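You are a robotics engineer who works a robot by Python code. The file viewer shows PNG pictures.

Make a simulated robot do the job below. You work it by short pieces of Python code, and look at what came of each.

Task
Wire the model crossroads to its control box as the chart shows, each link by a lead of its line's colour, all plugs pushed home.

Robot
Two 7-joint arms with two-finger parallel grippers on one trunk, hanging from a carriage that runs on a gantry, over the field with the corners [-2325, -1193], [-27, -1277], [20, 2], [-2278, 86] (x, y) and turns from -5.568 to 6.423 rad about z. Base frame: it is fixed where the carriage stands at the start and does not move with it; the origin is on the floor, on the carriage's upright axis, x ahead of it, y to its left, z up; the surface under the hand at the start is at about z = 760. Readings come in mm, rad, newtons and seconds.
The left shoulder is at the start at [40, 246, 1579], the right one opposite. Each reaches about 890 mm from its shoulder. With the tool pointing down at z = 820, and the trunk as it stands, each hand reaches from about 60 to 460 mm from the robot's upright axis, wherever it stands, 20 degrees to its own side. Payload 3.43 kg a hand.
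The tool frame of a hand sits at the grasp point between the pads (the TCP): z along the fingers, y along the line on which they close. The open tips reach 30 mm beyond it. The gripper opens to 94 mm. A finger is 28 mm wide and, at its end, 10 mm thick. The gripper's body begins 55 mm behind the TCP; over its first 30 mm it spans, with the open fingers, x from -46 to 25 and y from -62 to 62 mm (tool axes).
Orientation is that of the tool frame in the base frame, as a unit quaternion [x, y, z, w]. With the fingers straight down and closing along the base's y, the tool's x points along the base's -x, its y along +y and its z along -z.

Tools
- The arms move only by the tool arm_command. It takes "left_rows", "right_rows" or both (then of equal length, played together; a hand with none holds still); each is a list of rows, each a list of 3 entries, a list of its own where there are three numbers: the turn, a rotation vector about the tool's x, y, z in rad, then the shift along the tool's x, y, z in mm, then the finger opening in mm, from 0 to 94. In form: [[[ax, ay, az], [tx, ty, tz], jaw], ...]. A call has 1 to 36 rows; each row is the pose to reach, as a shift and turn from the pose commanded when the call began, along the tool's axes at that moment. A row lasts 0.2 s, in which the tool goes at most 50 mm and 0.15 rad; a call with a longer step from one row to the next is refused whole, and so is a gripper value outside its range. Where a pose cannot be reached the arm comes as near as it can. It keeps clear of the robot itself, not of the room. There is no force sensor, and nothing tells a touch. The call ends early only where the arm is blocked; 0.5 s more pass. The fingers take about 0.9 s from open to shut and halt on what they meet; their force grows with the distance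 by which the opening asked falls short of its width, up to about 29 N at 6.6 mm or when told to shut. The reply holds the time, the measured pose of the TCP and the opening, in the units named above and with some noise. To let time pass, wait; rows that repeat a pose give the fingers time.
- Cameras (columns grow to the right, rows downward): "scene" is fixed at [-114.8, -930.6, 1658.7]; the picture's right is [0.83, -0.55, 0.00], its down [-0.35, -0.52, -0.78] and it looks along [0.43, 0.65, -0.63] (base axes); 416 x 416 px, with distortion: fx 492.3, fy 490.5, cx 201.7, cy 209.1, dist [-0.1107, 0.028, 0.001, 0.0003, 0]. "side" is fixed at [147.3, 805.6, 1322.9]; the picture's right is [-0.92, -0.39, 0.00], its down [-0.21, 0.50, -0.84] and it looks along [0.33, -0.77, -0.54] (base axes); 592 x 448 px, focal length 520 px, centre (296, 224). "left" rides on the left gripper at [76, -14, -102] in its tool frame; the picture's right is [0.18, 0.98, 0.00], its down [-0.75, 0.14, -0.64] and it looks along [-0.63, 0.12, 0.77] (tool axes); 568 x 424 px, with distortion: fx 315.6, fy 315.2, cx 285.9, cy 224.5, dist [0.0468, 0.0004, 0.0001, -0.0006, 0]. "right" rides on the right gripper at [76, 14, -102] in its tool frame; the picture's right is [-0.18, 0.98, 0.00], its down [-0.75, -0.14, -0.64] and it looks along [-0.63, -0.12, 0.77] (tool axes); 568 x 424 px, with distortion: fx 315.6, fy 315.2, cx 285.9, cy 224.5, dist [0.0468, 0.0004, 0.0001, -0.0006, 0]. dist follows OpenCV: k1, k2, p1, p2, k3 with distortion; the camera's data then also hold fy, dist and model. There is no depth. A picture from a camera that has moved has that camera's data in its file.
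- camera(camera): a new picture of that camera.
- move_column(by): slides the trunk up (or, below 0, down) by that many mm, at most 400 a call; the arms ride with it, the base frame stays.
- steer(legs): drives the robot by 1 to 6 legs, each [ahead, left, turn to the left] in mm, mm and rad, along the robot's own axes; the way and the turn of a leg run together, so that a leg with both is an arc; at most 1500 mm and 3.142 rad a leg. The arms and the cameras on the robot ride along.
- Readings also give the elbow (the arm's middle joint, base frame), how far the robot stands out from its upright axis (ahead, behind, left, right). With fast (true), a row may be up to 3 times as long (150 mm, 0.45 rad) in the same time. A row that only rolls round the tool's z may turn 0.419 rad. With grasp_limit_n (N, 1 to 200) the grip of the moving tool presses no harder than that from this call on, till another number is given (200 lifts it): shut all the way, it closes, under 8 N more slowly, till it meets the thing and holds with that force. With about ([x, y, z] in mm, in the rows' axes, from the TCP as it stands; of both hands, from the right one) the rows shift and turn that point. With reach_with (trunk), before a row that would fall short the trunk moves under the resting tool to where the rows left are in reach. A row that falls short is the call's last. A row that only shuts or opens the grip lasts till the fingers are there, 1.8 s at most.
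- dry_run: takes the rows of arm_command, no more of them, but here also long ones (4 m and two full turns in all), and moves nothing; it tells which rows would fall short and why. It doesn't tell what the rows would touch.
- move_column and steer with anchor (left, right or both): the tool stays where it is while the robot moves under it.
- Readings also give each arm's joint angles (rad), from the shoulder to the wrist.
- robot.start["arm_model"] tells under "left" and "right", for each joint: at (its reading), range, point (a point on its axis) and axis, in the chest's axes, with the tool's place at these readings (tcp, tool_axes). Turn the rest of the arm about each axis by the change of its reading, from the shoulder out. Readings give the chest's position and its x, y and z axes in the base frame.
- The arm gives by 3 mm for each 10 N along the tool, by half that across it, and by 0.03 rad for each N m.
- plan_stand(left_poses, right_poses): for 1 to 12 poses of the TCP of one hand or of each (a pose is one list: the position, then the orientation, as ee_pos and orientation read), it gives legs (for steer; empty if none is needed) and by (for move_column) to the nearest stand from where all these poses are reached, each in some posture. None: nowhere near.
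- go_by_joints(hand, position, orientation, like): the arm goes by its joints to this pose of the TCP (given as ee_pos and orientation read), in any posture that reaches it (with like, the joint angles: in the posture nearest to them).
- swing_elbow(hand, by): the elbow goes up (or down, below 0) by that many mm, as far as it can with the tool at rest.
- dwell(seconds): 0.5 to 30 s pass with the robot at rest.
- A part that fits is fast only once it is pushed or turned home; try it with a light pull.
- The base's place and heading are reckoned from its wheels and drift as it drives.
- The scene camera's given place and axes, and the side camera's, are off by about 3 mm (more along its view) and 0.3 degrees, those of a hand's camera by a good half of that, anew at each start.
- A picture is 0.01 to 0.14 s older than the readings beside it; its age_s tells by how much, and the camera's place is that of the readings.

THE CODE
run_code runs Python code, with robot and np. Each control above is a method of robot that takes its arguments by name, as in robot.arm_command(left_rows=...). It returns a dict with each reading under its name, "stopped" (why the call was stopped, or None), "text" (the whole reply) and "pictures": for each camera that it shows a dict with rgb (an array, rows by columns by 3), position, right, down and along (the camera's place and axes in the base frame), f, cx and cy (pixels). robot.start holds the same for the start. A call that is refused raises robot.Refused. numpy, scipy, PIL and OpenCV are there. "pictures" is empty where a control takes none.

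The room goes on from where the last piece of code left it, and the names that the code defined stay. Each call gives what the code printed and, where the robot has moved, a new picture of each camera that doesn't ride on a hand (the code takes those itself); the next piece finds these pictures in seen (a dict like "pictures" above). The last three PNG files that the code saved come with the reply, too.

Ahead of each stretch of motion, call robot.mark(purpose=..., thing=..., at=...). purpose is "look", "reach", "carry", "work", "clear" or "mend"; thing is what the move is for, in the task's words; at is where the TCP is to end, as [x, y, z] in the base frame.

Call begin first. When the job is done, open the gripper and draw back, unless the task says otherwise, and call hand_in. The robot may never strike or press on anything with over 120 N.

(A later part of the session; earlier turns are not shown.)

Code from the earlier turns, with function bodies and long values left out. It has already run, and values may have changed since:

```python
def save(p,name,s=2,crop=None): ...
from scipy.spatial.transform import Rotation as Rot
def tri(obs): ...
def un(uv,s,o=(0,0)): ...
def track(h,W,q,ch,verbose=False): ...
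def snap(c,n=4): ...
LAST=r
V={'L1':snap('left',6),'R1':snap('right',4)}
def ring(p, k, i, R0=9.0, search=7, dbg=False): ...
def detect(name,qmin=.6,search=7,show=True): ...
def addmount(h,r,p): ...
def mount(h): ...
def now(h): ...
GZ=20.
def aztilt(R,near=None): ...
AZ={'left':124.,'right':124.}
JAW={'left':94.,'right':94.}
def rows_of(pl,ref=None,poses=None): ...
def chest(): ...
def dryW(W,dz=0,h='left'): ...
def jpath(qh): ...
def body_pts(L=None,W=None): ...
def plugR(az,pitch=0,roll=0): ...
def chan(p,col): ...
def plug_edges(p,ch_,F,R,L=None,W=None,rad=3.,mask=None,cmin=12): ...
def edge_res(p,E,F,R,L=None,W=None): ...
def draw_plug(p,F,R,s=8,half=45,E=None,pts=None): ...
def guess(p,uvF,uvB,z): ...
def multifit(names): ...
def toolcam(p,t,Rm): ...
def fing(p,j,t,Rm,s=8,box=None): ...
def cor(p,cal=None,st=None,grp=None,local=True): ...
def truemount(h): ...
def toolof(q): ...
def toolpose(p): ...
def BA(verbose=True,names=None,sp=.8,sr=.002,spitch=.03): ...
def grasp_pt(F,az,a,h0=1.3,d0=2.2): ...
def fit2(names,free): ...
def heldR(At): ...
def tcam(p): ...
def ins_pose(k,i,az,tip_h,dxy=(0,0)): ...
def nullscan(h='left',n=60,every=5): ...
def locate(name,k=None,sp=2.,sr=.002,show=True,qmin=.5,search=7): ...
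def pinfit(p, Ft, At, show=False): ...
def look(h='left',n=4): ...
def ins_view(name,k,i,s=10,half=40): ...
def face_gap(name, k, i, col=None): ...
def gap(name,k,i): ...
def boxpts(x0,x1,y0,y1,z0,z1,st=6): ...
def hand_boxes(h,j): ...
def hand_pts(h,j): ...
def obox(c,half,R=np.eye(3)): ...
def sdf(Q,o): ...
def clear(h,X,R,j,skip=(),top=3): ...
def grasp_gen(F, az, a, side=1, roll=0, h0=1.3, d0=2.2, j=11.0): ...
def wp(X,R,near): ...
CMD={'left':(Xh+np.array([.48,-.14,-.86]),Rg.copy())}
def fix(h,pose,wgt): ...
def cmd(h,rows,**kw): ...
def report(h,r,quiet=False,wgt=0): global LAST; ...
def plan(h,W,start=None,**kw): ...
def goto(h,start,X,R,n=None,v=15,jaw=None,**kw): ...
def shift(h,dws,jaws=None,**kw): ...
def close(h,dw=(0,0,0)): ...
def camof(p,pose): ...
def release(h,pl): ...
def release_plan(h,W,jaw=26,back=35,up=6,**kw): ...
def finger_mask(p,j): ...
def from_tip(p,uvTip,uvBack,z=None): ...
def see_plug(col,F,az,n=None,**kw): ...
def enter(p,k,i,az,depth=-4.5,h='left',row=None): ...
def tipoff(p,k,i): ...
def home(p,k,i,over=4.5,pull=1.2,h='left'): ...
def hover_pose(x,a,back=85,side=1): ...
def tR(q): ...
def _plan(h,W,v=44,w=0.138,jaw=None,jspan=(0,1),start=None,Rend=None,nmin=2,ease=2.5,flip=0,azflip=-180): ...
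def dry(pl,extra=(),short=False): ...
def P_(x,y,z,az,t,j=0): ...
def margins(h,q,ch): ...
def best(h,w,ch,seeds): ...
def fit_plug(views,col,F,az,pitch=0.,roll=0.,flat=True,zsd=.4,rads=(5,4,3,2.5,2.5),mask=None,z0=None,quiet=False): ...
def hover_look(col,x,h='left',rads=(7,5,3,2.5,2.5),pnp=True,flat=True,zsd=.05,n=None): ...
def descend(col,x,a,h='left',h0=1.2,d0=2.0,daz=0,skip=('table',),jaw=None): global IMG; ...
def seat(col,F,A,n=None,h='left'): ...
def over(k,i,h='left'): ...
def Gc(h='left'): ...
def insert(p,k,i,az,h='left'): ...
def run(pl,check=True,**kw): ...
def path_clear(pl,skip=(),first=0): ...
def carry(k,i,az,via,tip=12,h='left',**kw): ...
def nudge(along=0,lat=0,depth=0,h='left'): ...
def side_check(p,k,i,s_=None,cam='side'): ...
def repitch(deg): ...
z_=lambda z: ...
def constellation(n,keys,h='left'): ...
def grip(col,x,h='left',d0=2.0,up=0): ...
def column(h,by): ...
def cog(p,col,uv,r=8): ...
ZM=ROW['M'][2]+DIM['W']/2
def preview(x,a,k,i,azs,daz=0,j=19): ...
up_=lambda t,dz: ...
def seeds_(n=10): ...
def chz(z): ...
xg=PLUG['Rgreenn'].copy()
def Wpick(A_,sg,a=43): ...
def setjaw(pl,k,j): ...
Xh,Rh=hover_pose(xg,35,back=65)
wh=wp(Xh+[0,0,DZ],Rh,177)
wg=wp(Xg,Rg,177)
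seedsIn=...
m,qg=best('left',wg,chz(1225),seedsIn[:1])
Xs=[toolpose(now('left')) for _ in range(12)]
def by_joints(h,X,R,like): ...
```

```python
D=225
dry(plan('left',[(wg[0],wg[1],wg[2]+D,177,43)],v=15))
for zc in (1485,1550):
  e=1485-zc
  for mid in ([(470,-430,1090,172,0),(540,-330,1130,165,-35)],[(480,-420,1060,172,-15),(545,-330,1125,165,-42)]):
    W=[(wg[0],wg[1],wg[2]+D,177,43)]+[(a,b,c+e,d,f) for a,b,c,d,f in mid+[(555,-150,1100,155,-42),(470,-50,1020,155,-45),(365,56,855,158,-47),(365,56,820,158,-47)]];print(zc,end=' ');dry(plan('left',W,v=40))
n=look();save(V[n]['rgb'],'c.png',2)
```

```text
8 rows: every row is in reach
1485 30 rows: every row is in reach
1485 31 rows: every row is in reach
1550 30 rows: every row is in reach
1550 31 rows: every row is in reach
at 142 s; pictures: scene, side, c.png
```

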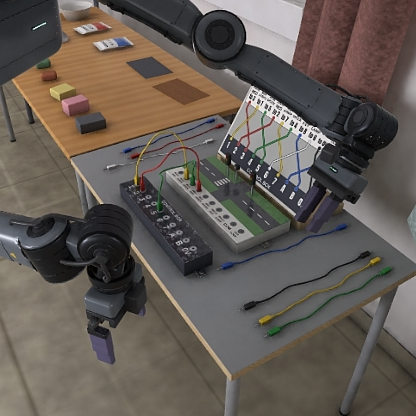

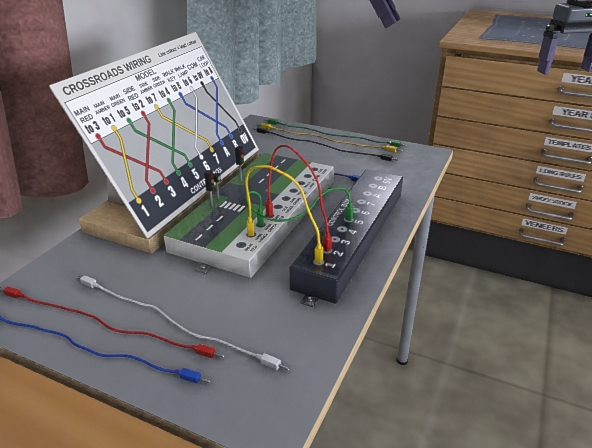

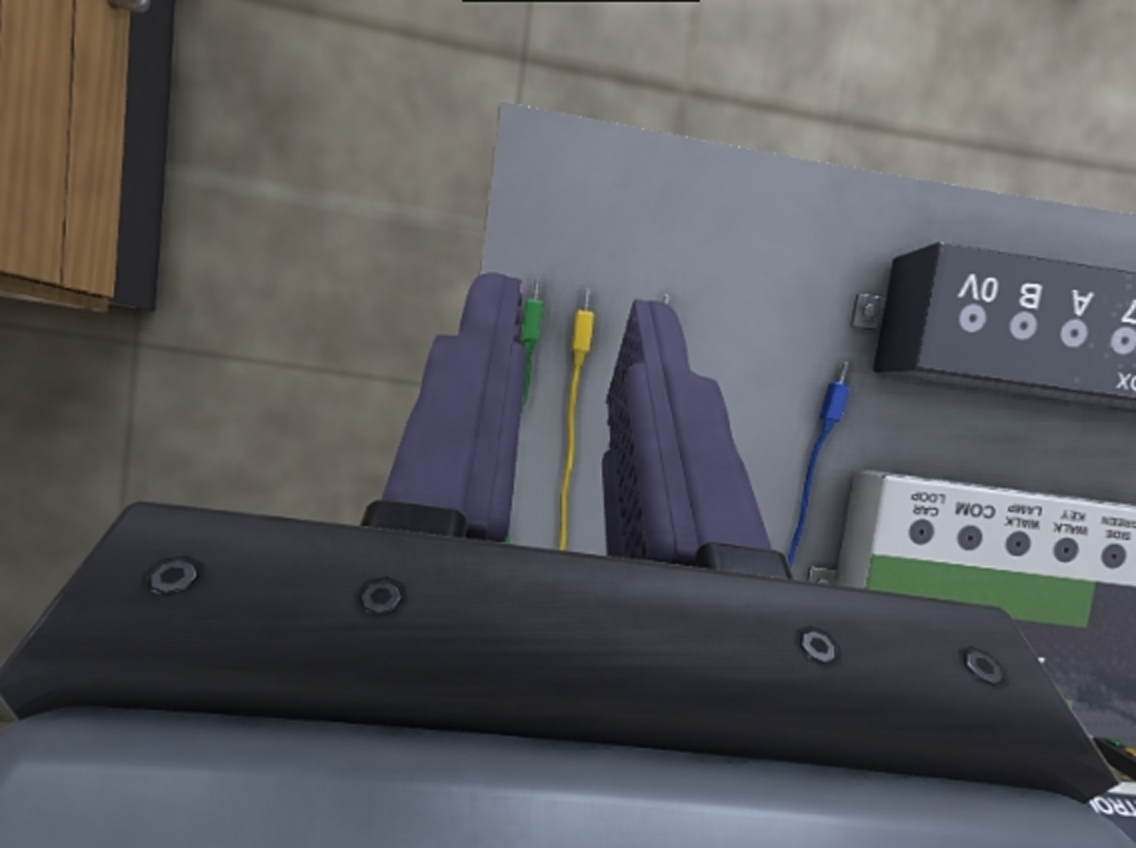

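```python
p=locate(n,qmin=.6);print('pnp-cmd',toolof(p)[0]-CMD['left'][0],np.degrees(Rot.from_matrix(toolof(p)[1]@CMD['left'][1].T).as_rotvec()))
fix('left',toolof(p),.4)
r=column('left',-225)
n,xg=hover_look('green',xg)
constellation(n,['Rgreenn','Ryellown','Rblackn'])
```

```text
L58 M5 M6 M7 M8 M9 B7 B8 B9  corr [0.4  2.59 0.31] [ 0.1  -0.02 -0.11] rms 0.04
pnp-cmd [-0.24  0.97  0.87] [-0.02  0.2   0.1 ]
chest moved -223.7
t=145.8 G [ 438. -455.  843.] az 177.0 tilt 35.2 jaw 23.7 q [ 1.05 -0.03  0.66  0.21 -1.12 -1.77  1.88] chest 1261.1 read-cmd [-1.2 -0.9  0.2] [-0.1  0.  -0. ]
green F [ 383.8  -450.78  764.7 ] az/pitch/roll [177.51  -0.     0.  ] bias 0.06 rms 0.18 [55]
Rgreenn [ 383.79 -450.79  764.7   177.53] [ 0.34 -0.14] 55
Ryellown [ 386.29 -414.81  764.7   178.23] [-0.86 -0.  ] 52
Rblackn [ 385.07 -360.48  764.7   174.58] [ 1.7  -0.17] 59
scale 1.0013  camera height should change by 0.3
at 146 s; pictures: scene, side, a.png
```

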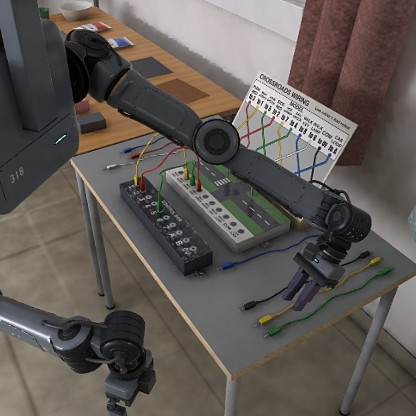

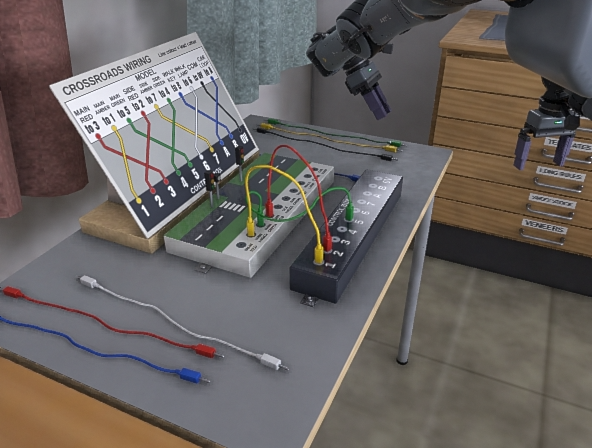

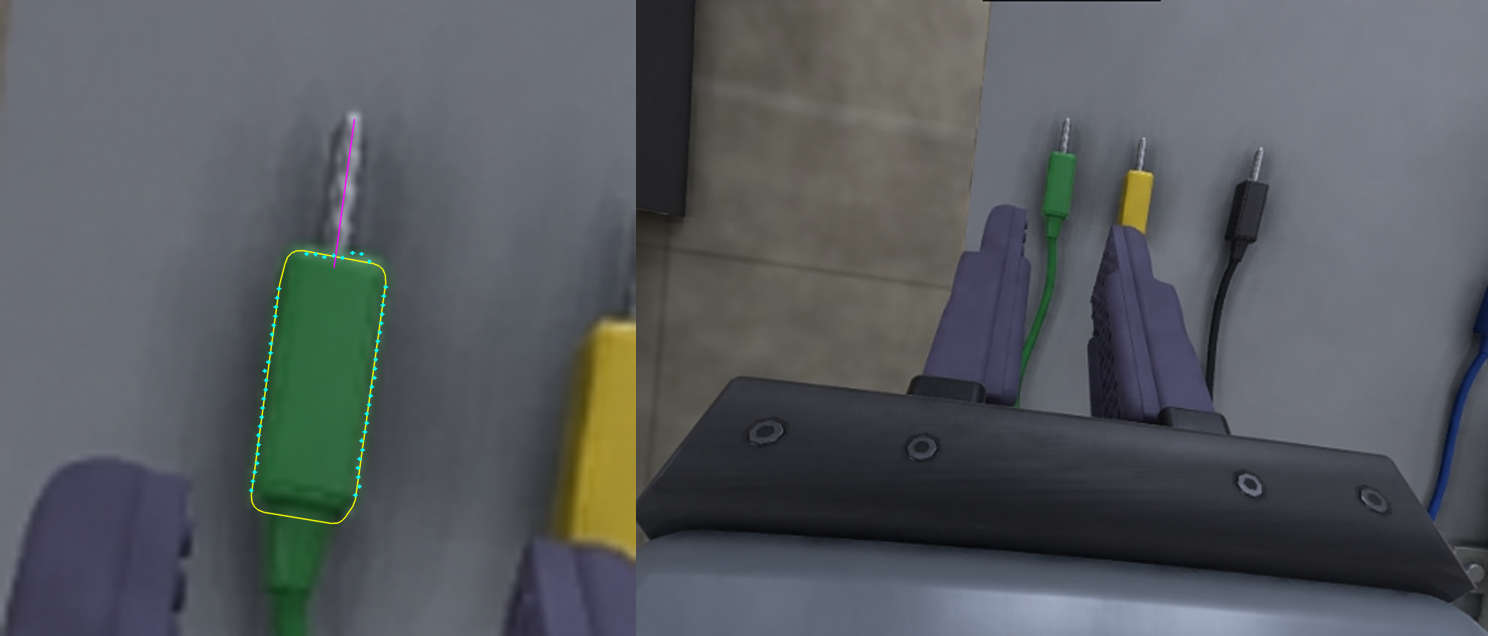

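```python
xg=descend('green',xg,44)
```

```text
clearance [(200.3, 'model', 5), (213.4, 'box', 5), (215.3, 'chart', 5)]
6 rows: every row is in reach
t=147.5 G [ 403. -452.  777.] az 177.4 tilt 43.9 jaw 23.7 q [ 0.94 -0.09  0.65  0.25 -0.56 -1.7   1.32] chest 1259.2 read-cmd [ 0.5 -0.2  0.3] [ 0.1 -0.1 -0.1]
green F [ 382.67 -451.22  764.7 ] az/pitch/roll [177.95  -0.    -0.  ] bias -0.12 rms 0.20 [74]
in tool F [ 5.84 -0.48 42.97] A [ 0.72 -0.01  0.69]
at 147 s; pictures: scene, side, a.png
```

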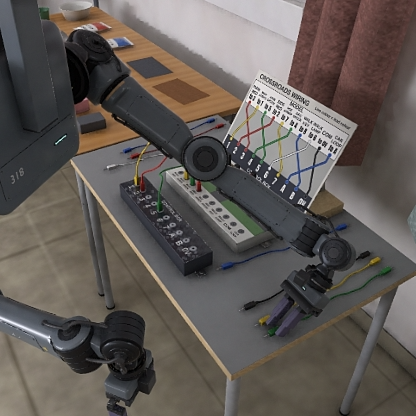

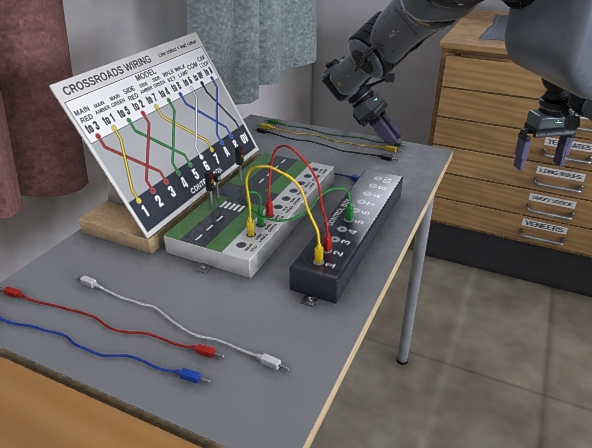

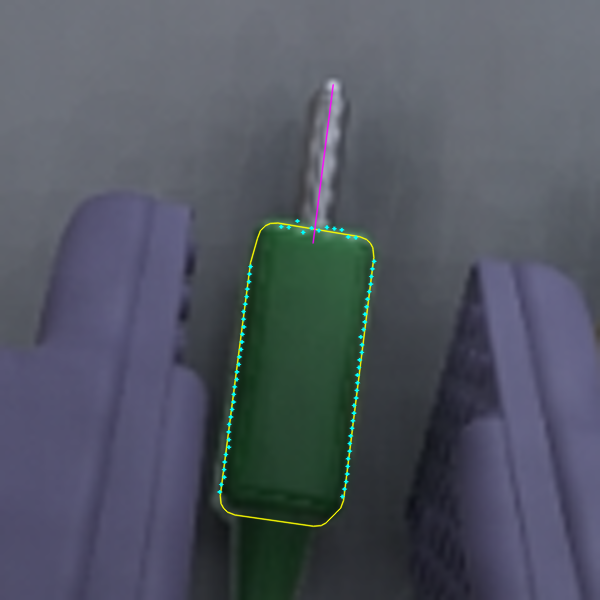

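```python
n=grip('green',xg,up=.2)
for zc in (1490,1550):
    e=1260-zc;G=Gc()
    W=[(a,b,c+e,d,f) for a,b,c,d,f in [(480,-425,1070,172,-12),(545,-330,1130,165,-42),(555,-150,1100,155,-43),(470,-50,1020,155,-45),(365,56,855,158,-46),(365,56,820,158,-46)]];print(zc,end=' ');dry(plan('left',W,v=40))
```

```text
t=148.1 G [ 403. -452.  776.] az 177.5 tilt 43.9 jaw 10.9 q [ 0.94 -0.09  0.65  0.25 -0.57 -1.7   1.33] chest 1259.2 read-cmd [ 1.  -0.3 -1.4] [ 0.  -0.1 -0. ]
seat [ 0.09 -0.01 -0.  ] {'F': array([ 4.95, -0.01, 42.39]), 'A': array([ 0.72, -0.  ,  0.69]), 'col': 'green'} tip corner behind face 2.1
1490 30 rows: every row is in reach
1550 30 rows: every row is in reach
at 148 s; pictures: scene, side, a.png
```

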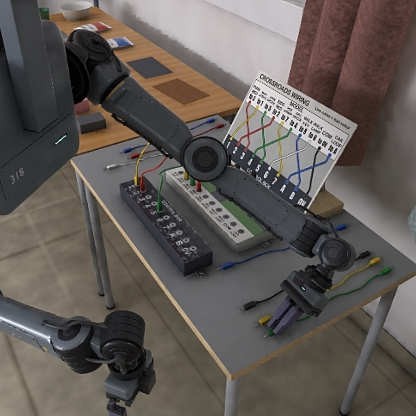

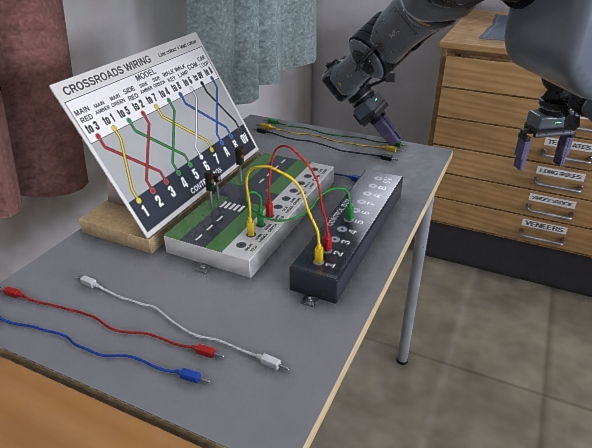

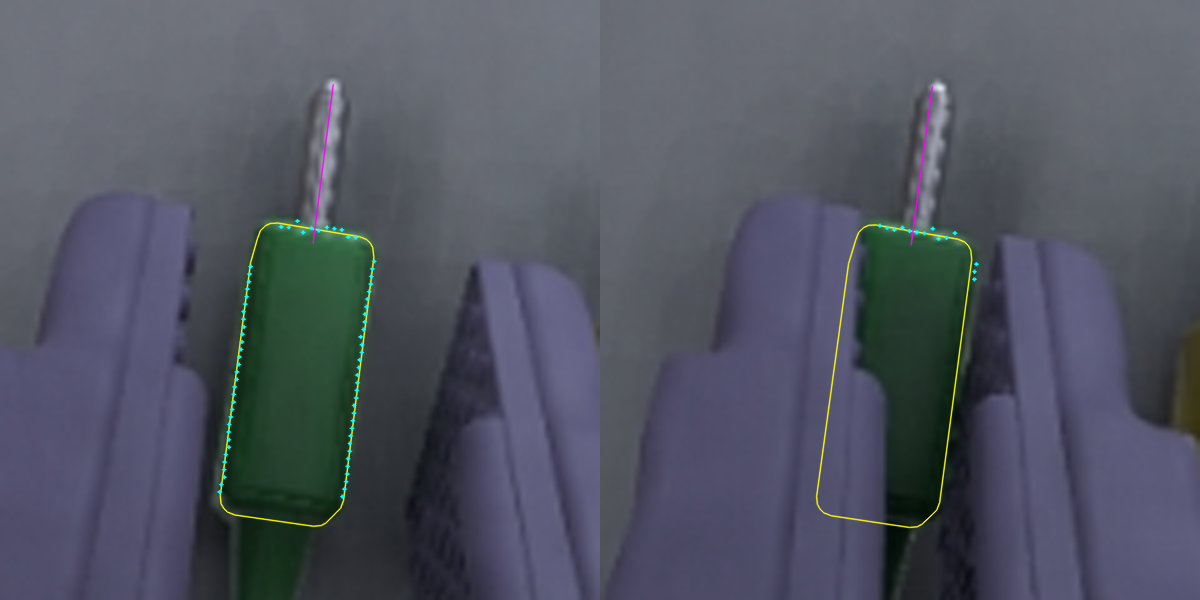

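```python
Xi,Ri,wi=ins_pose('B',3,158,12)
robot.mark(purpose='carry',thing='green lead to control box socket 4',at=[float(a) for a in Xi])
r=column('left',230)
W=[(500,-448,1075,174,-12),(545,-390,1128,168,-38),(552,-260,1135,160,-43),(552,-150,1120,155,-43)]
pl=plan('left',W,v=34);path_clear(pl)
ex=[P_(470,-50,1020,155,-45),P_(365,56,855,158,-46),P_(365,56,820,158,-46)]
if dry(pl,ex):run(pl,check=False)
s1=snap('scene',4);s2=snap('side',4);save(s1['rgb'],'a.png',2.4);save(s2['rgb'],'b.png',2)
```

```text
chest moved 228.7
t=151.5 G [ 402. -452. 1006.] az 177.5 tilt 43.9 jaw 10.9 q [ 0.94 -0.09  0.65  0.26 -0.57 -1.71  1.34] chest 1487.9 read-cmd [ 0.5  0.2 -1.2] [ 0.1 -0.1 -0. ]
clearance [(232.4, 'table', 0), (249.3, 'post3', 20), (260.3, 'chart', 20), (300.7, 'box', 0)]
21 rows: every row is in reach
t=156.3 G [ 552. -152. 1120.] az 155.0 tilt -43.1 jaw 10.9 q [-0.26  1.02 -0.1   2.35 -0.97 -1.31  2.23] chest 1489.0 read-cmd [-0.3 -1.5  0. ] [-0.1 -0.   0. ]
at 157 s; pictures: scene, side, a.png, b.png
```

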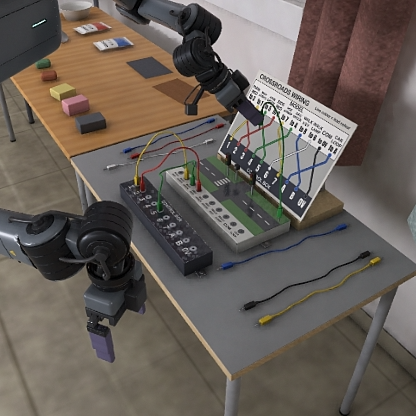

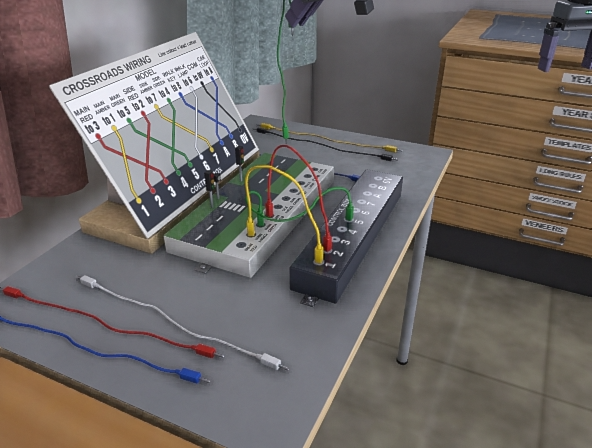

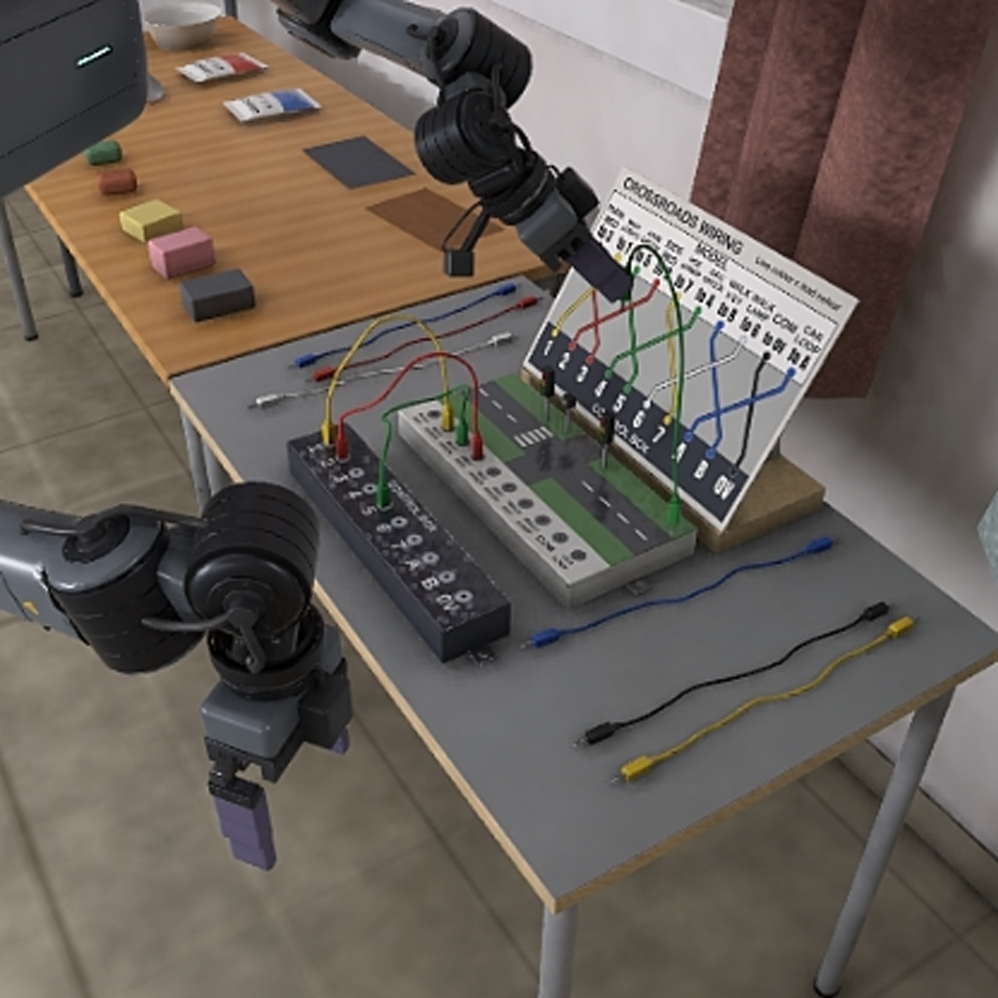

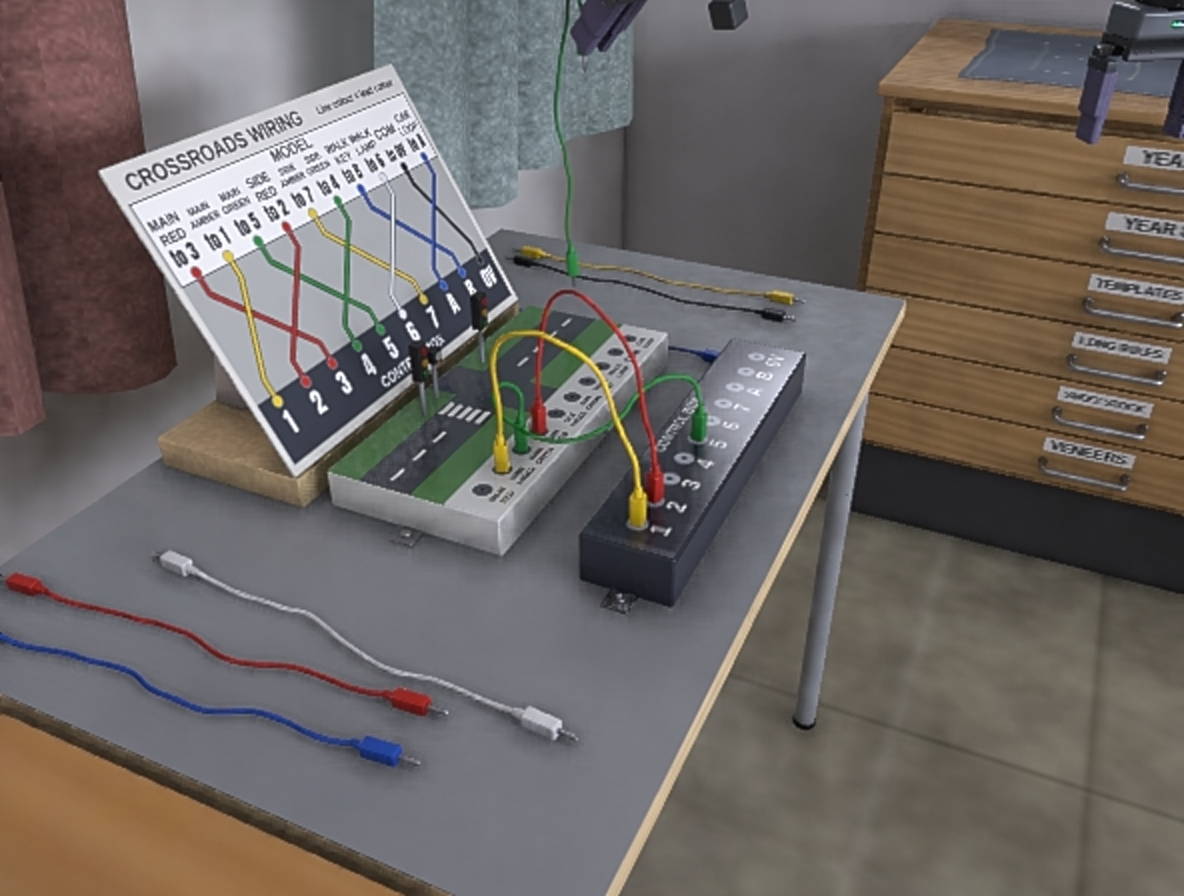

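```python
c1,c2=cor(s1),cor(s2)
print(tri([(c1,un((675,514),2.4)),(c2,un((572,264),2))]))
print(Gc())
```

```text
(array([ 604.85, -219.7 ,  852.57]), [array([ 0.1, -0.1]), array([0.1, 0.2])])
[ 551.98 -150.09 1120.  ]
at 157 s; pictures: none, as the robot has not moved
```

```python
n,p=carry('B',3,162,[(543,-98,1110,153,-44),(520,-70,1082,152,-45),(462,-18,1030,154,-46),(388,40,932,159,-46)],v=32)
s1=snap('scene',4);save(s1['rgb'],'b.png',2.4);save(V[n]['rgb'],'c.png',2)
```

```text
at home [(11.0, 'B4'), (14.7, 'B4c'), (37.2, 'B1')]
clearance [(20.4, 'B4c', 15), (21.4, 'B4', 15), (30.7, 'box', 15), (72.4, 'B1c', 12)]
16 rows: every row is in reach
t=161.0 G [368.  56. 855.] az 162.0 tilt -45.9 jaw 10.9 q [-0.73  0.56 -0.81  1.69  1.17 -0.41  0.84] chest 1487.0 read-cmd [ 3.8 -0.2 -1.5] [0.1 0.1 0. ]
L62 B2 B3 B5 B6 B7  corr [-1.17 -0.4   1.47] [ 0.02  0.   -0.18] rms 0.05
pnp-cmd [ 2.42 -0.59  0.06]
tip - socket [ 2.55 -0.55 11.91] lean deg [-0.09  0.14]
at 161 s; pictures: scene, side, a.png, b.png, c.png
```

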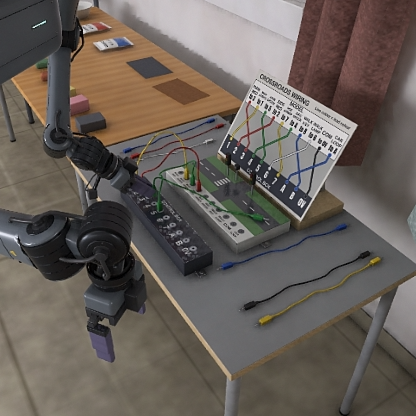

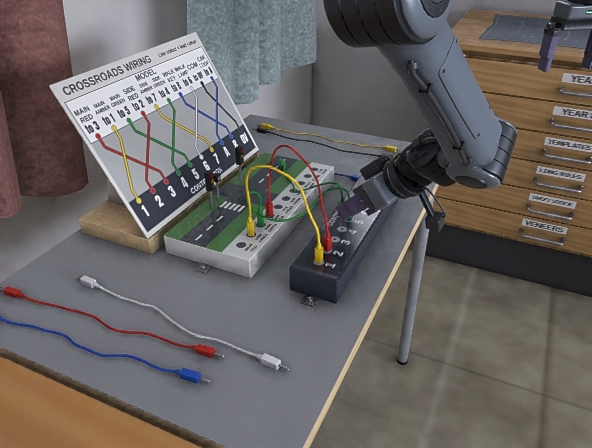

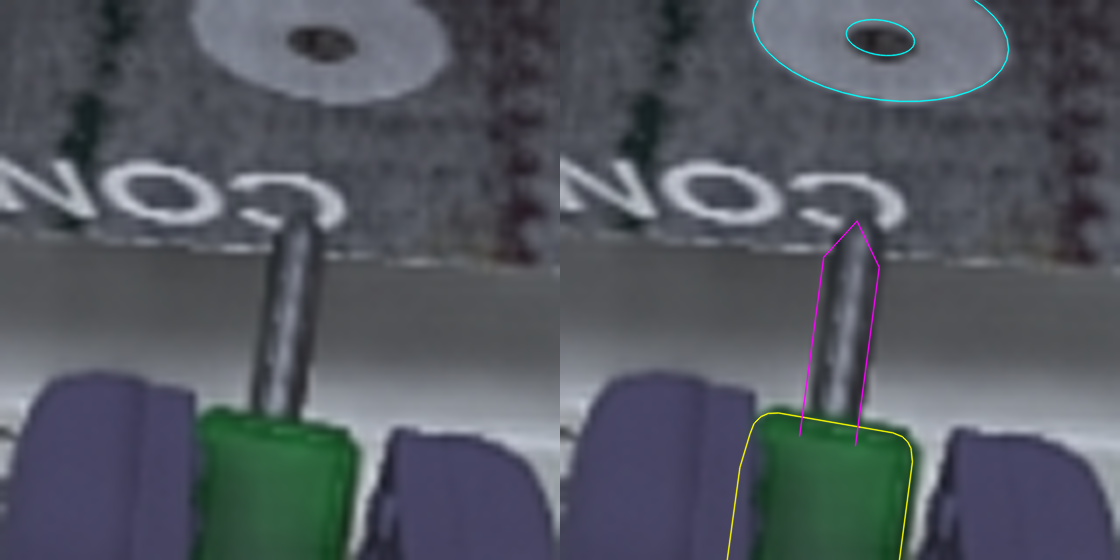

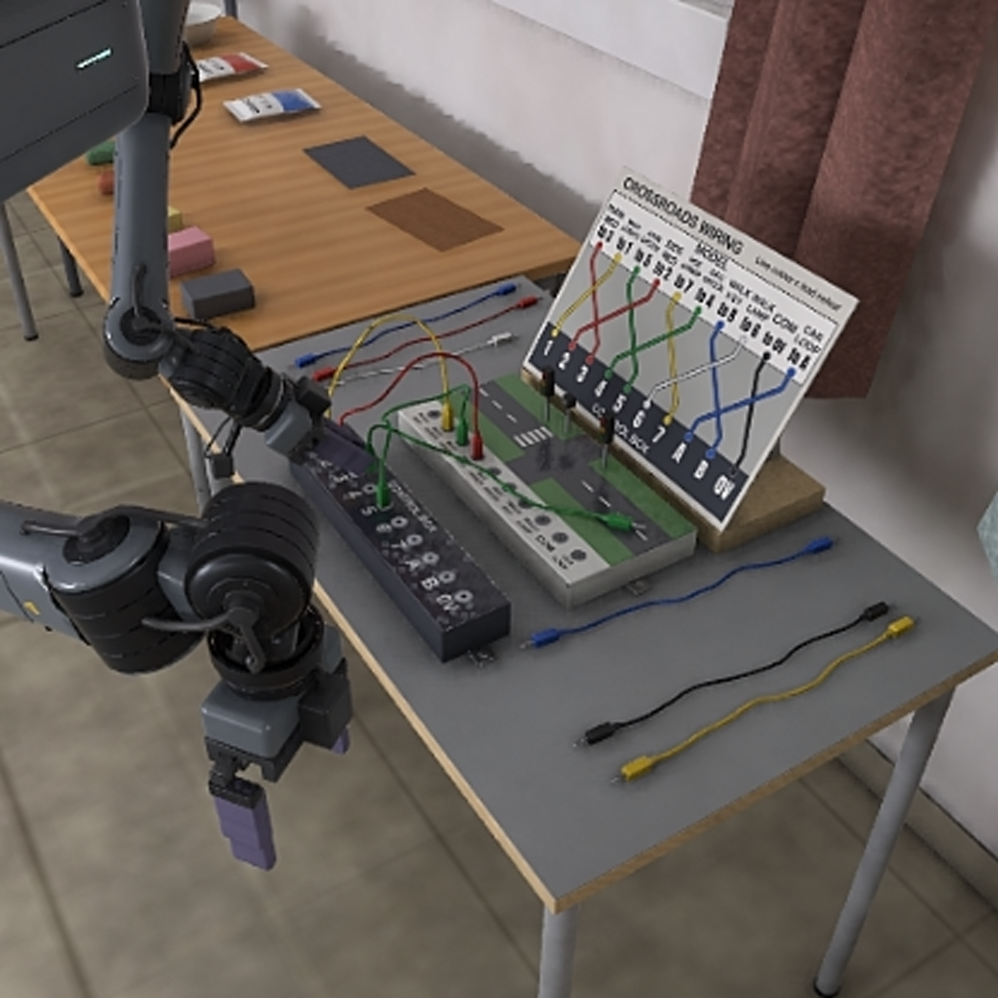

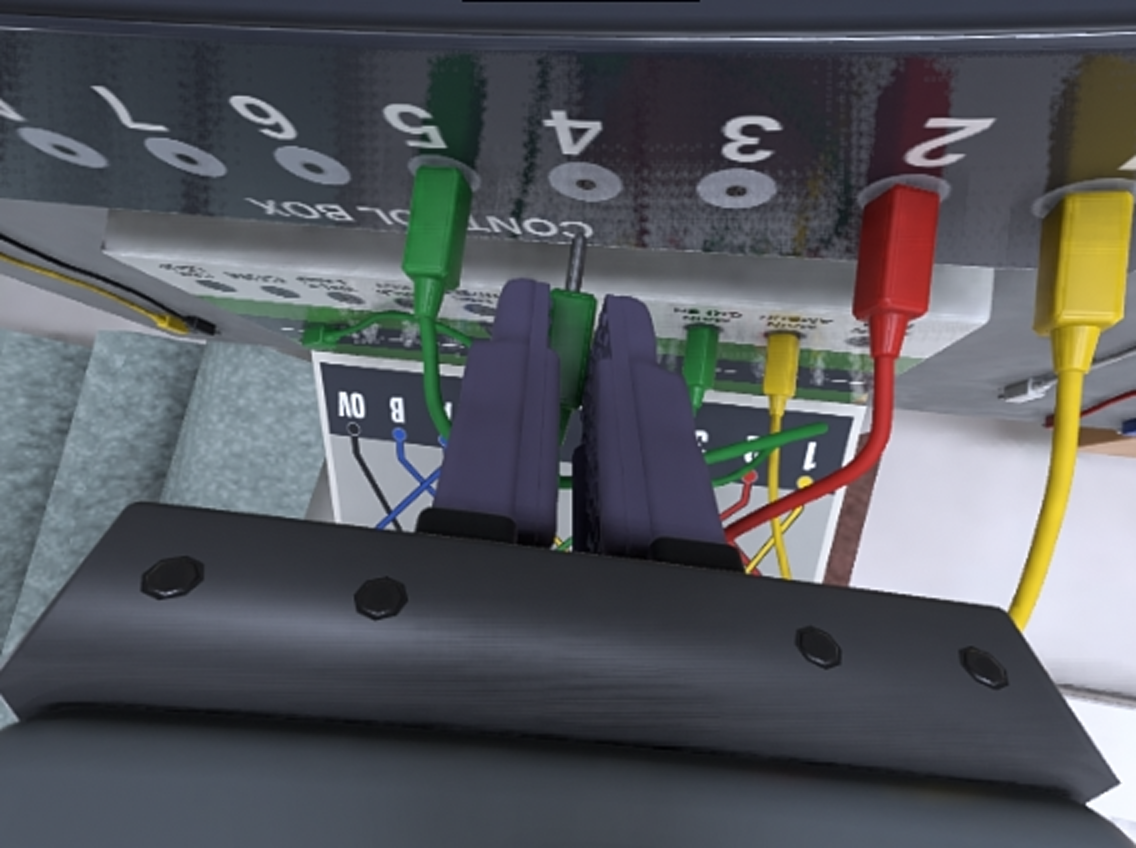

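```python
nudge(.55,.25)
n,p=insert(p,'B',3,162)
```

```text
t=162.2 G [365.  55. 841.] az 161.9 tilt -46.0 jaw 10.9 q [-0.71  0.53 -0.81  1.62  1.15 -0.39  0.87] chest 1487.0 read-cmd [ 2.1 -1.3  0.9] [ 0.2  0.  -0.1]
L63 B2 B3 B5 B6 B7  corr [-0.63  0.92  0.42] [-0.04  0.    0.14] rms 0.07
tip - socket [ 0.5  -0.15 -3.15] lean deg [0.03 0.06]
t=163.4 G [364.  55. 828.] az 161.9 tilt -46.6 jaw 10.9 q [-0.68  0.5  -0.8   1.55  1.13 -0.36  0.9 ] chest 1487.0 read-cmd [ 0.7 -0.6  3.9] [-0.2 -0.5 -0.1]
L64 B2 B5 B6 B7  corr [ 0.28  0.66 -0.02] [-0.03  0.    0.  ] rms 0.05
tip - socket [  0.92  -0.16 -16.5 ] lean deg [ 0.5  -0.33]
profile -1.5:17,41,28 -1.2:31,52,42 -0.9:41,58,51 -0.6:41,57,52 -0.3:41,56,52 0.0:43,61,54 0.3:42,65,53 0.6:34,64,46 0.9:31,67,44 1.2:30,71,42 1.5:25,69,38 1.8:29,73,42
t=164.0 G [365.  54. 829.] az 161.9 tilt -45.9 jaw 10.9 q [-0.69  0.51 -0.8   1.57  1.12 -0.38  0.9 ] chest 1486.7 read-cmd [ 2.  -2.  -0.9] [ 0.1  0.1 -0.1]
L65 B2 B5 B6 B7  corr [-0.65  1.71 -0.14] [-0.02  0.    0.1 ] rms 0.04
tip - socket [  0.86  -0.17 -16.41] lean deg [-0.06  0.03]
profile -1.5:20,42,31 -1.2:35,53,46 -0.9:42,57,53 -0.6:42,55,54 -0.3:41,53,52 0.0:42,56,53 0.3:46,64,57 0.6:42,66,53 0.9:33,65,45 1.2:31,69,43 1.5:27,69,40 1.8:25,69,38
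rose under the pull 0.10
at 164 s; pictures: scene, side, a.png
```

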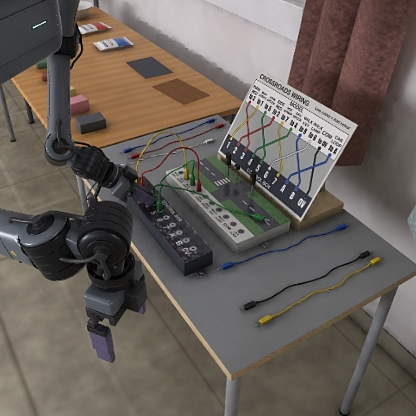

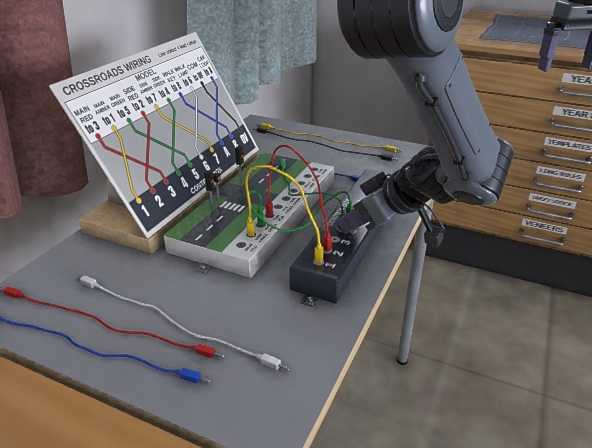

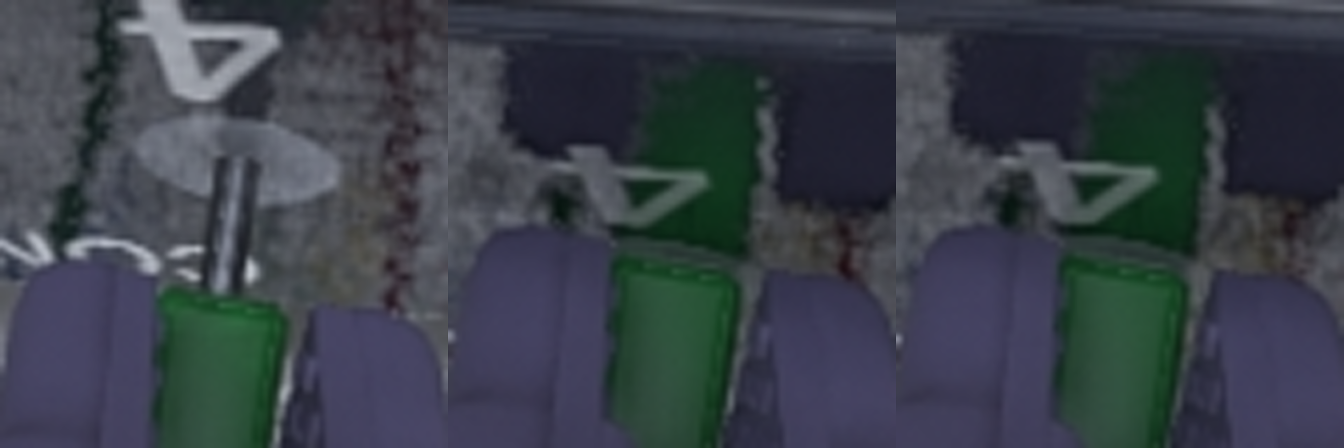

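```python
s1=snap('scene',8);s2=snap('side',8);c1,c2=cor(s1),cor(s2)
save(s1['rgb'],'a.png',10,(225,190,285,240));save(s2['rgb'],'b.png',10,(255,135,335,195))
```

```text
at 164 s; pictures: a.png, b.png
```

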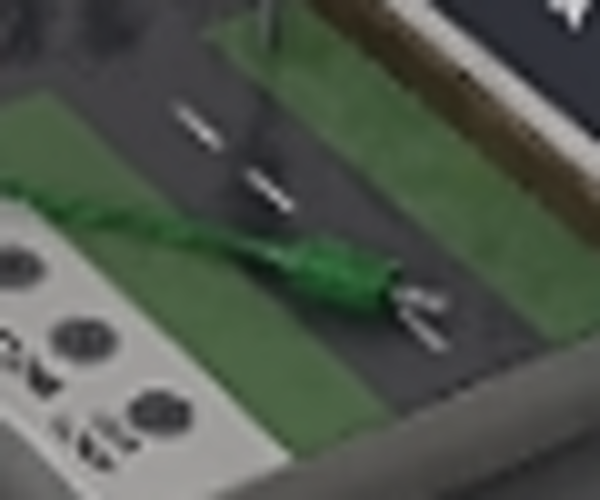

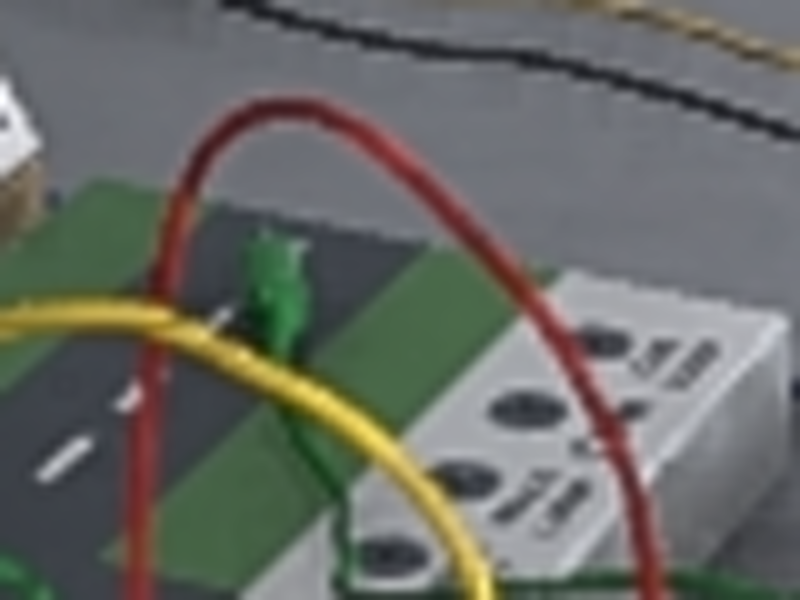

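```python
F,az=guess(c1,un((393,290),10,(225,190)),un((292,264),10,(225,190)),ZM);print(F,az)
x2,E=fit_plug([c1,c2],'green',F,az,zsd=1.5,flat=False,rads=(2.5,2,1.5,1.5))
save(np.hstack([draw_plug(c,x2[:3],plugR(*x2[3:]),s=14,half=18,E=e) for c,e in zip((c1,c2),E)]),'a.png',1)
```

```text
[ 594.68 -167.51  804.67] -56.23995090257405
green F [ 593.56 -167.53  804.47] az/pitch/roll [-59.74   0.57  -1.4 ] bias 0.07 rms 0.17 [14, 9]
at 164 s; pictures: a.png
```

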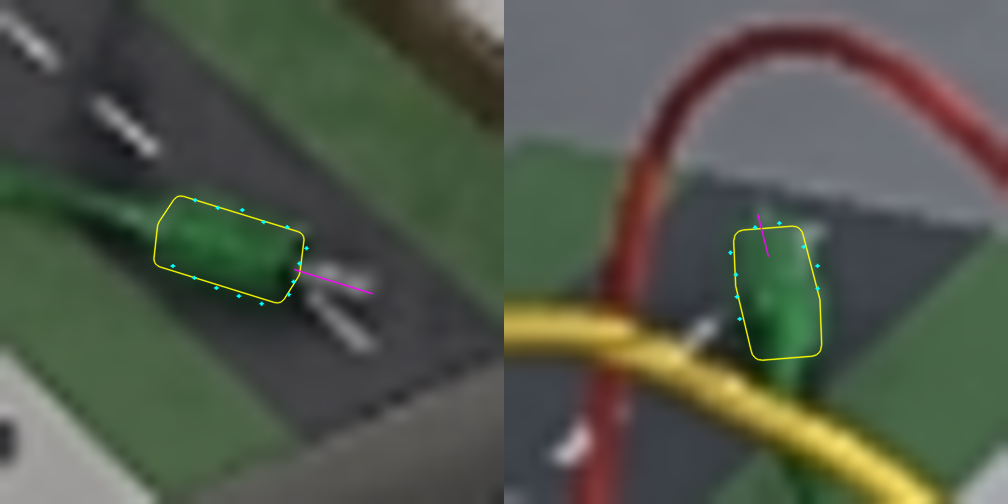

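```python
x2=np.r_[594,-167.5,ZM,-58,0,0]
for a in (52,58,62):
    print(a, clear('left',*grasp_gen(x2[:3],x2[3],a),24,skip=('model',)));out=preview(x2,a,'M',5,(-45,-35,-25,-15,0,10))
```

```text
52 [(36.1, 'post3'), (41.2, 'table'), (52.5, 'M3c')]
 insert az -45 [(5.6, 'post3'), (42.3, 'table'), (46.9, 'chart')]
 insert az -35 [(8.4, 'post3'), (34.7, 'chart'), (42.3, 'table')]
 insert az -25 [(12.3, 'post3'), (26.8, 'chart'), (42.0, 'post2')]
 insert az -15 [(14.2, 'post3'), (23.4, 'chart'), (29.8, 'post2')]
 insert az 0 [(12.9, 'post3'), (20.8, 'chart'), (22.4, 'post2')]
 insert az 10 [(6.5, 'post3'), (7.9, 'post2'), (23.3, 'post1')]
58 [(34.8, 'M3c'), (37.0, 'post3'), (41.2, 'table')]
 insert az -45 [(13.6, 'post3'), (42.3, 'table'), (49.6, 'M3')]
 insert az -35 [(17.4, 'post3'), (42.3, 'table'), (46.9, 'chart')]
 insert az -25 [(9.8, 'post3'), (39.3, 'chart'), (42.3, 'table')]
 insert az -15 [(11.9, 'post3'), (36.1, 'chart'), (36.8, 'post2')]
 insert az 0 [(22.9, 'post3'), (23.6, 'post2'), (33.7, 'chart')]
 insert az 10 [(13.5, 'post2'), (16.6, 'post3'), (25.7, 'post1')]
62 [(22.8, 'M3c'), (30.5, 'M3'), (37.4, 'post3')]
 insert az -45 [(18.7, 'post3'), (42.3, 'table'), (49.6, 'M3')]
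 insert az -35 [(15.4, 'post3'), (42.3, 'table'), (48.1, 'M3')]
 insert az -25 [(9.1, 'post3'), (42.3, 'table'), (47.2, 'M3')]
 insert az -15 [(10.8, 'post3'), (42.0, 'post2'), (42.3, 'table')]
 insert az 0 [(27.9, 'post2'), (28.9, 'post3'), (39.6, 'post1')]
 insert az 10 [(20.9, 'post2'), (23.1, 'post3'), (25.4, 'post1')]
at 164 s; pictures: none, as the robot has not moved
```

```python
Xh,Rh=hover_pose(x2,48,back=65);wh=wp(Xh,Rh,-58);print(np.round(wh))
Xg,Rg=grasp_gen(x2[:3],x2[3],56)
out=preview(x2,56,'M',5,(-3,))
W=[(335,62,895,156,-38),(360,10,965,110,-18),(460,-70,965,25,10),(wh[0]-22,wh[1]+8,wh[2]+28,-45,40),wh]
pl=release_plan('left',W,jaw=19,back=24,up=16,Rend=Rh);setjaw(pl,10,24);path_clear(pl,skip=('B3','box'))
dry(pl)
dry(pl,[(Xg,Rg,0),P_(560,-90,880,-30,5),out[-3]])
q=np.array(LAST['left_joint angles']);r=track('left',W+[wp(Xg,Rg,-58),(560,-90,880,-30,5),wp(*out[-3][:2],-3)],q,chest(),verbose=True)
```

```text
[ 558. -110.  873.  -58.   48.]
 insert az -3 [(20.9, 'post3'), (29.0, 'chart'), (29.0, 'post2')]
clearance [(13.0, 'B4', 0), (15.5, 'B4c', 0), (39.4, 'B1', 0), (57.3, 'model', 33)]
34 rows: short: row 28, 29, 30, 31, 32, 33, 34 (row 28: the arm would meet the robot's body; short by 12.0 mm and 0.14 rad; another posture of the arm reaches the last pose)
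34 rows: short: row 28, 29, 30, 31, 32, 33, 34, 35 (row 28: the arm would meet the robot's body; short by 12.0 mm and 0.14 rad; another posture of the arm reaches the last pose)
[335.  62. 895. 156. -38.] 0.30 4 [-0.8   0.72 -0.88  1.93  1.17 -0.52  0.77]
[360.  10. 965. 110. -18.] 0.19 3 [-0.04  1.47 -1.44  2.32  0.29 -0.75  1.1 ]
[460. -70. 965.  25.  10.] 0.20 3 [ 1.09  1.13 -1.91  2.07 -1.07 -0.66  0.71]
[ 536.33 -102.42  900.89  -45.     40.  ] 0.40 4 [ 0.36  1.2  -1.63  1.81  0.5  -0.68 -1.69]
[ 558.33 -110.42  872.89  -58.     48.  ] 0.81 3 [ 0.16  1.12 -1.44  1.57  0.59 -0.32 -1.89]
[ 584.29 -151.96  817.5   -58.     56.  ] 0.87 4 [ 0.06  0.82 -1.18  1.15  0.59 -0.06 -1.97]
[560. -90. 880. -30.   5.] 0.70 4 [ 0.61  1.13 -1.39  1.59 -0.77 -0.42 -0.87]
[533.29 -25.77 812.47  -3.   -34.  ] 0.57 2 [ 0.81  0.76 -2.    0.73 -0.81  0.74 -0.58]
at 164 s; pictures: scene, side
```

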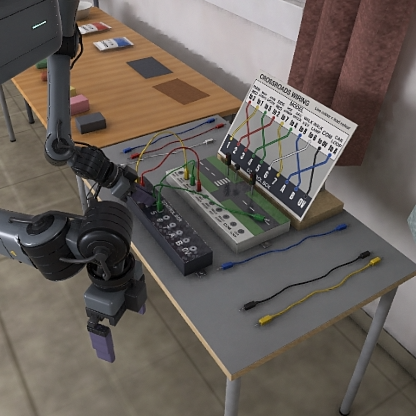

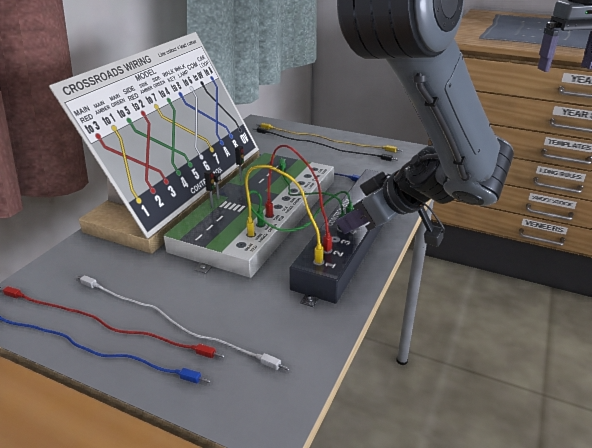

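```python
def flip_release(h,W,flip,jaw=19,back=24,up=16,azflip=-180,**kw):
    X0,R0=CMD[h];a0,t0=aztilt(R0,AZ[h]);G0=X0+GZ*R0[:,2];j0=JAW[h];JAW[h]=jaw
    pl=plan(h,[(*(G0-back*R0[:,2]+[0,0,up]),a0+azflip,-t0,180*flip)]+[(*w[:5],w[5]*flip) if len(w)>5 else w for w in W],flip=flip,azflip=azflip,**kw);JAW[h]=j0;return pl
for flip in (1,-1):
  for t in (36,25):
    W=[(335,62,900,-20,40,175),(385,0,965,-28,t,125),(480,-70,955,-42,t,55),(wh[0]-18,wh[1]+10,wh[2]+25,-55,44,8),wh]
    pl=flip_release('left',W,flip,Rend=Rh);setjaw(pl,10,24);print(flip,t,end=' ');dry(pl)
```

```text
1 36 24 rows: every row is in reach
1 25 24 rows: every row is in reach
-1 36 31 rows: short: row 26, 27, 28, 29 (row 26: the arm would meet the robot's body; short by 1.0 mm and 0.524 rad; another posture of the arm reaches the last pose)
-1 25 32 rows: short: row 27, 28, 29, 30 (row 27: the arm would meet the robot's body; short by 1.0 mm and 0.506 rad; another posture of the arm reaches the last pose)
at 164 s; pictures: scene, side
```

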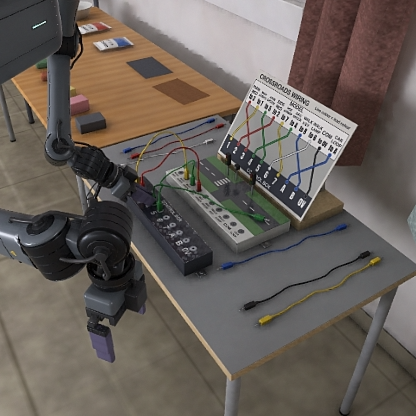

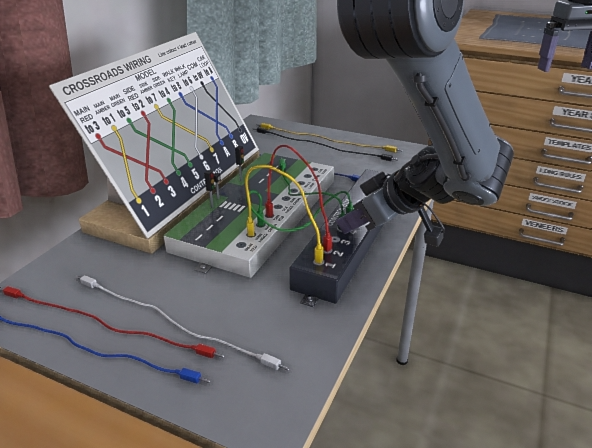

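```python
ex=[(Xg,Rg,0),P_(575,-130,850,-50,40),P_(560,-90,880,-30,5),P_(540,-40,860,-8,-28),out[-3]]
W=[(335,62,900,-20,40,175),(385,0,965,-28,30,125),(480,-70,955,-42,30,55),(wh[0]-18,wh[1]+10,wh[2]+25,-55,44,8),wh]
pl=flip_release('left',W,1,Rend=Rh);dry(pl,ex)
for W in ([(335,62,895,156,-38),(390,-10,960,120,-20),(500,-90,950,30,-5),(wh[0]-5,wh[1]-5,wh[2]+35,-45,20),wh],
          [(335,62,895,156,-38),(390,-10,960,135,-25),(510,-100,930,50,-5),(wh[0],wh[1]-15,wh[2]+20,-50,5),wh],
          [(335,62,895,156,-38),(380,0,950,100,-10),(470,-70,930,10,0),(wh[0]-15,wh[1],wh[2]+25,-50,15),wh],
          [(335,62,895,156,-38),(380,0,950,100,-10),(470,-70,930,10,25),(wh[0]-15,wh[1],wh[2]+25,-20,45),wh]):
    pl=release_plan('left',W,jaw=19,back=24,up=16,Rend=Rh);dry(pl)
```

```text
24 rows: every row is in reach
36 rows: short: row 30, 31 (row 30: the arm would meet the robot's body; short by 4.0 mm and 0.07 rad; another posture of the arm reaches the last pose)
38 rows: short: row 31 (row 31: the arm would meet the robot's body; short by 4.0 mm and 0.07 rad; another posture of the arm reaches the last pose)
37 rows: short: row 27, 28, 29, 30, 32 (row 27: the arm would meet the robot's body; short by 2.0 mm and 1.1 rad; another posture of the arm reaches the last pose)
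35 rows: short: row 29, 30, 31, 32, 33, 34, 35 (row 29: the arm would meet the robot's body; short by 0.0 mm and 0.157 rad; another posture of the arm reaches the last pose)
at 164 s; pictures: scene, side
```

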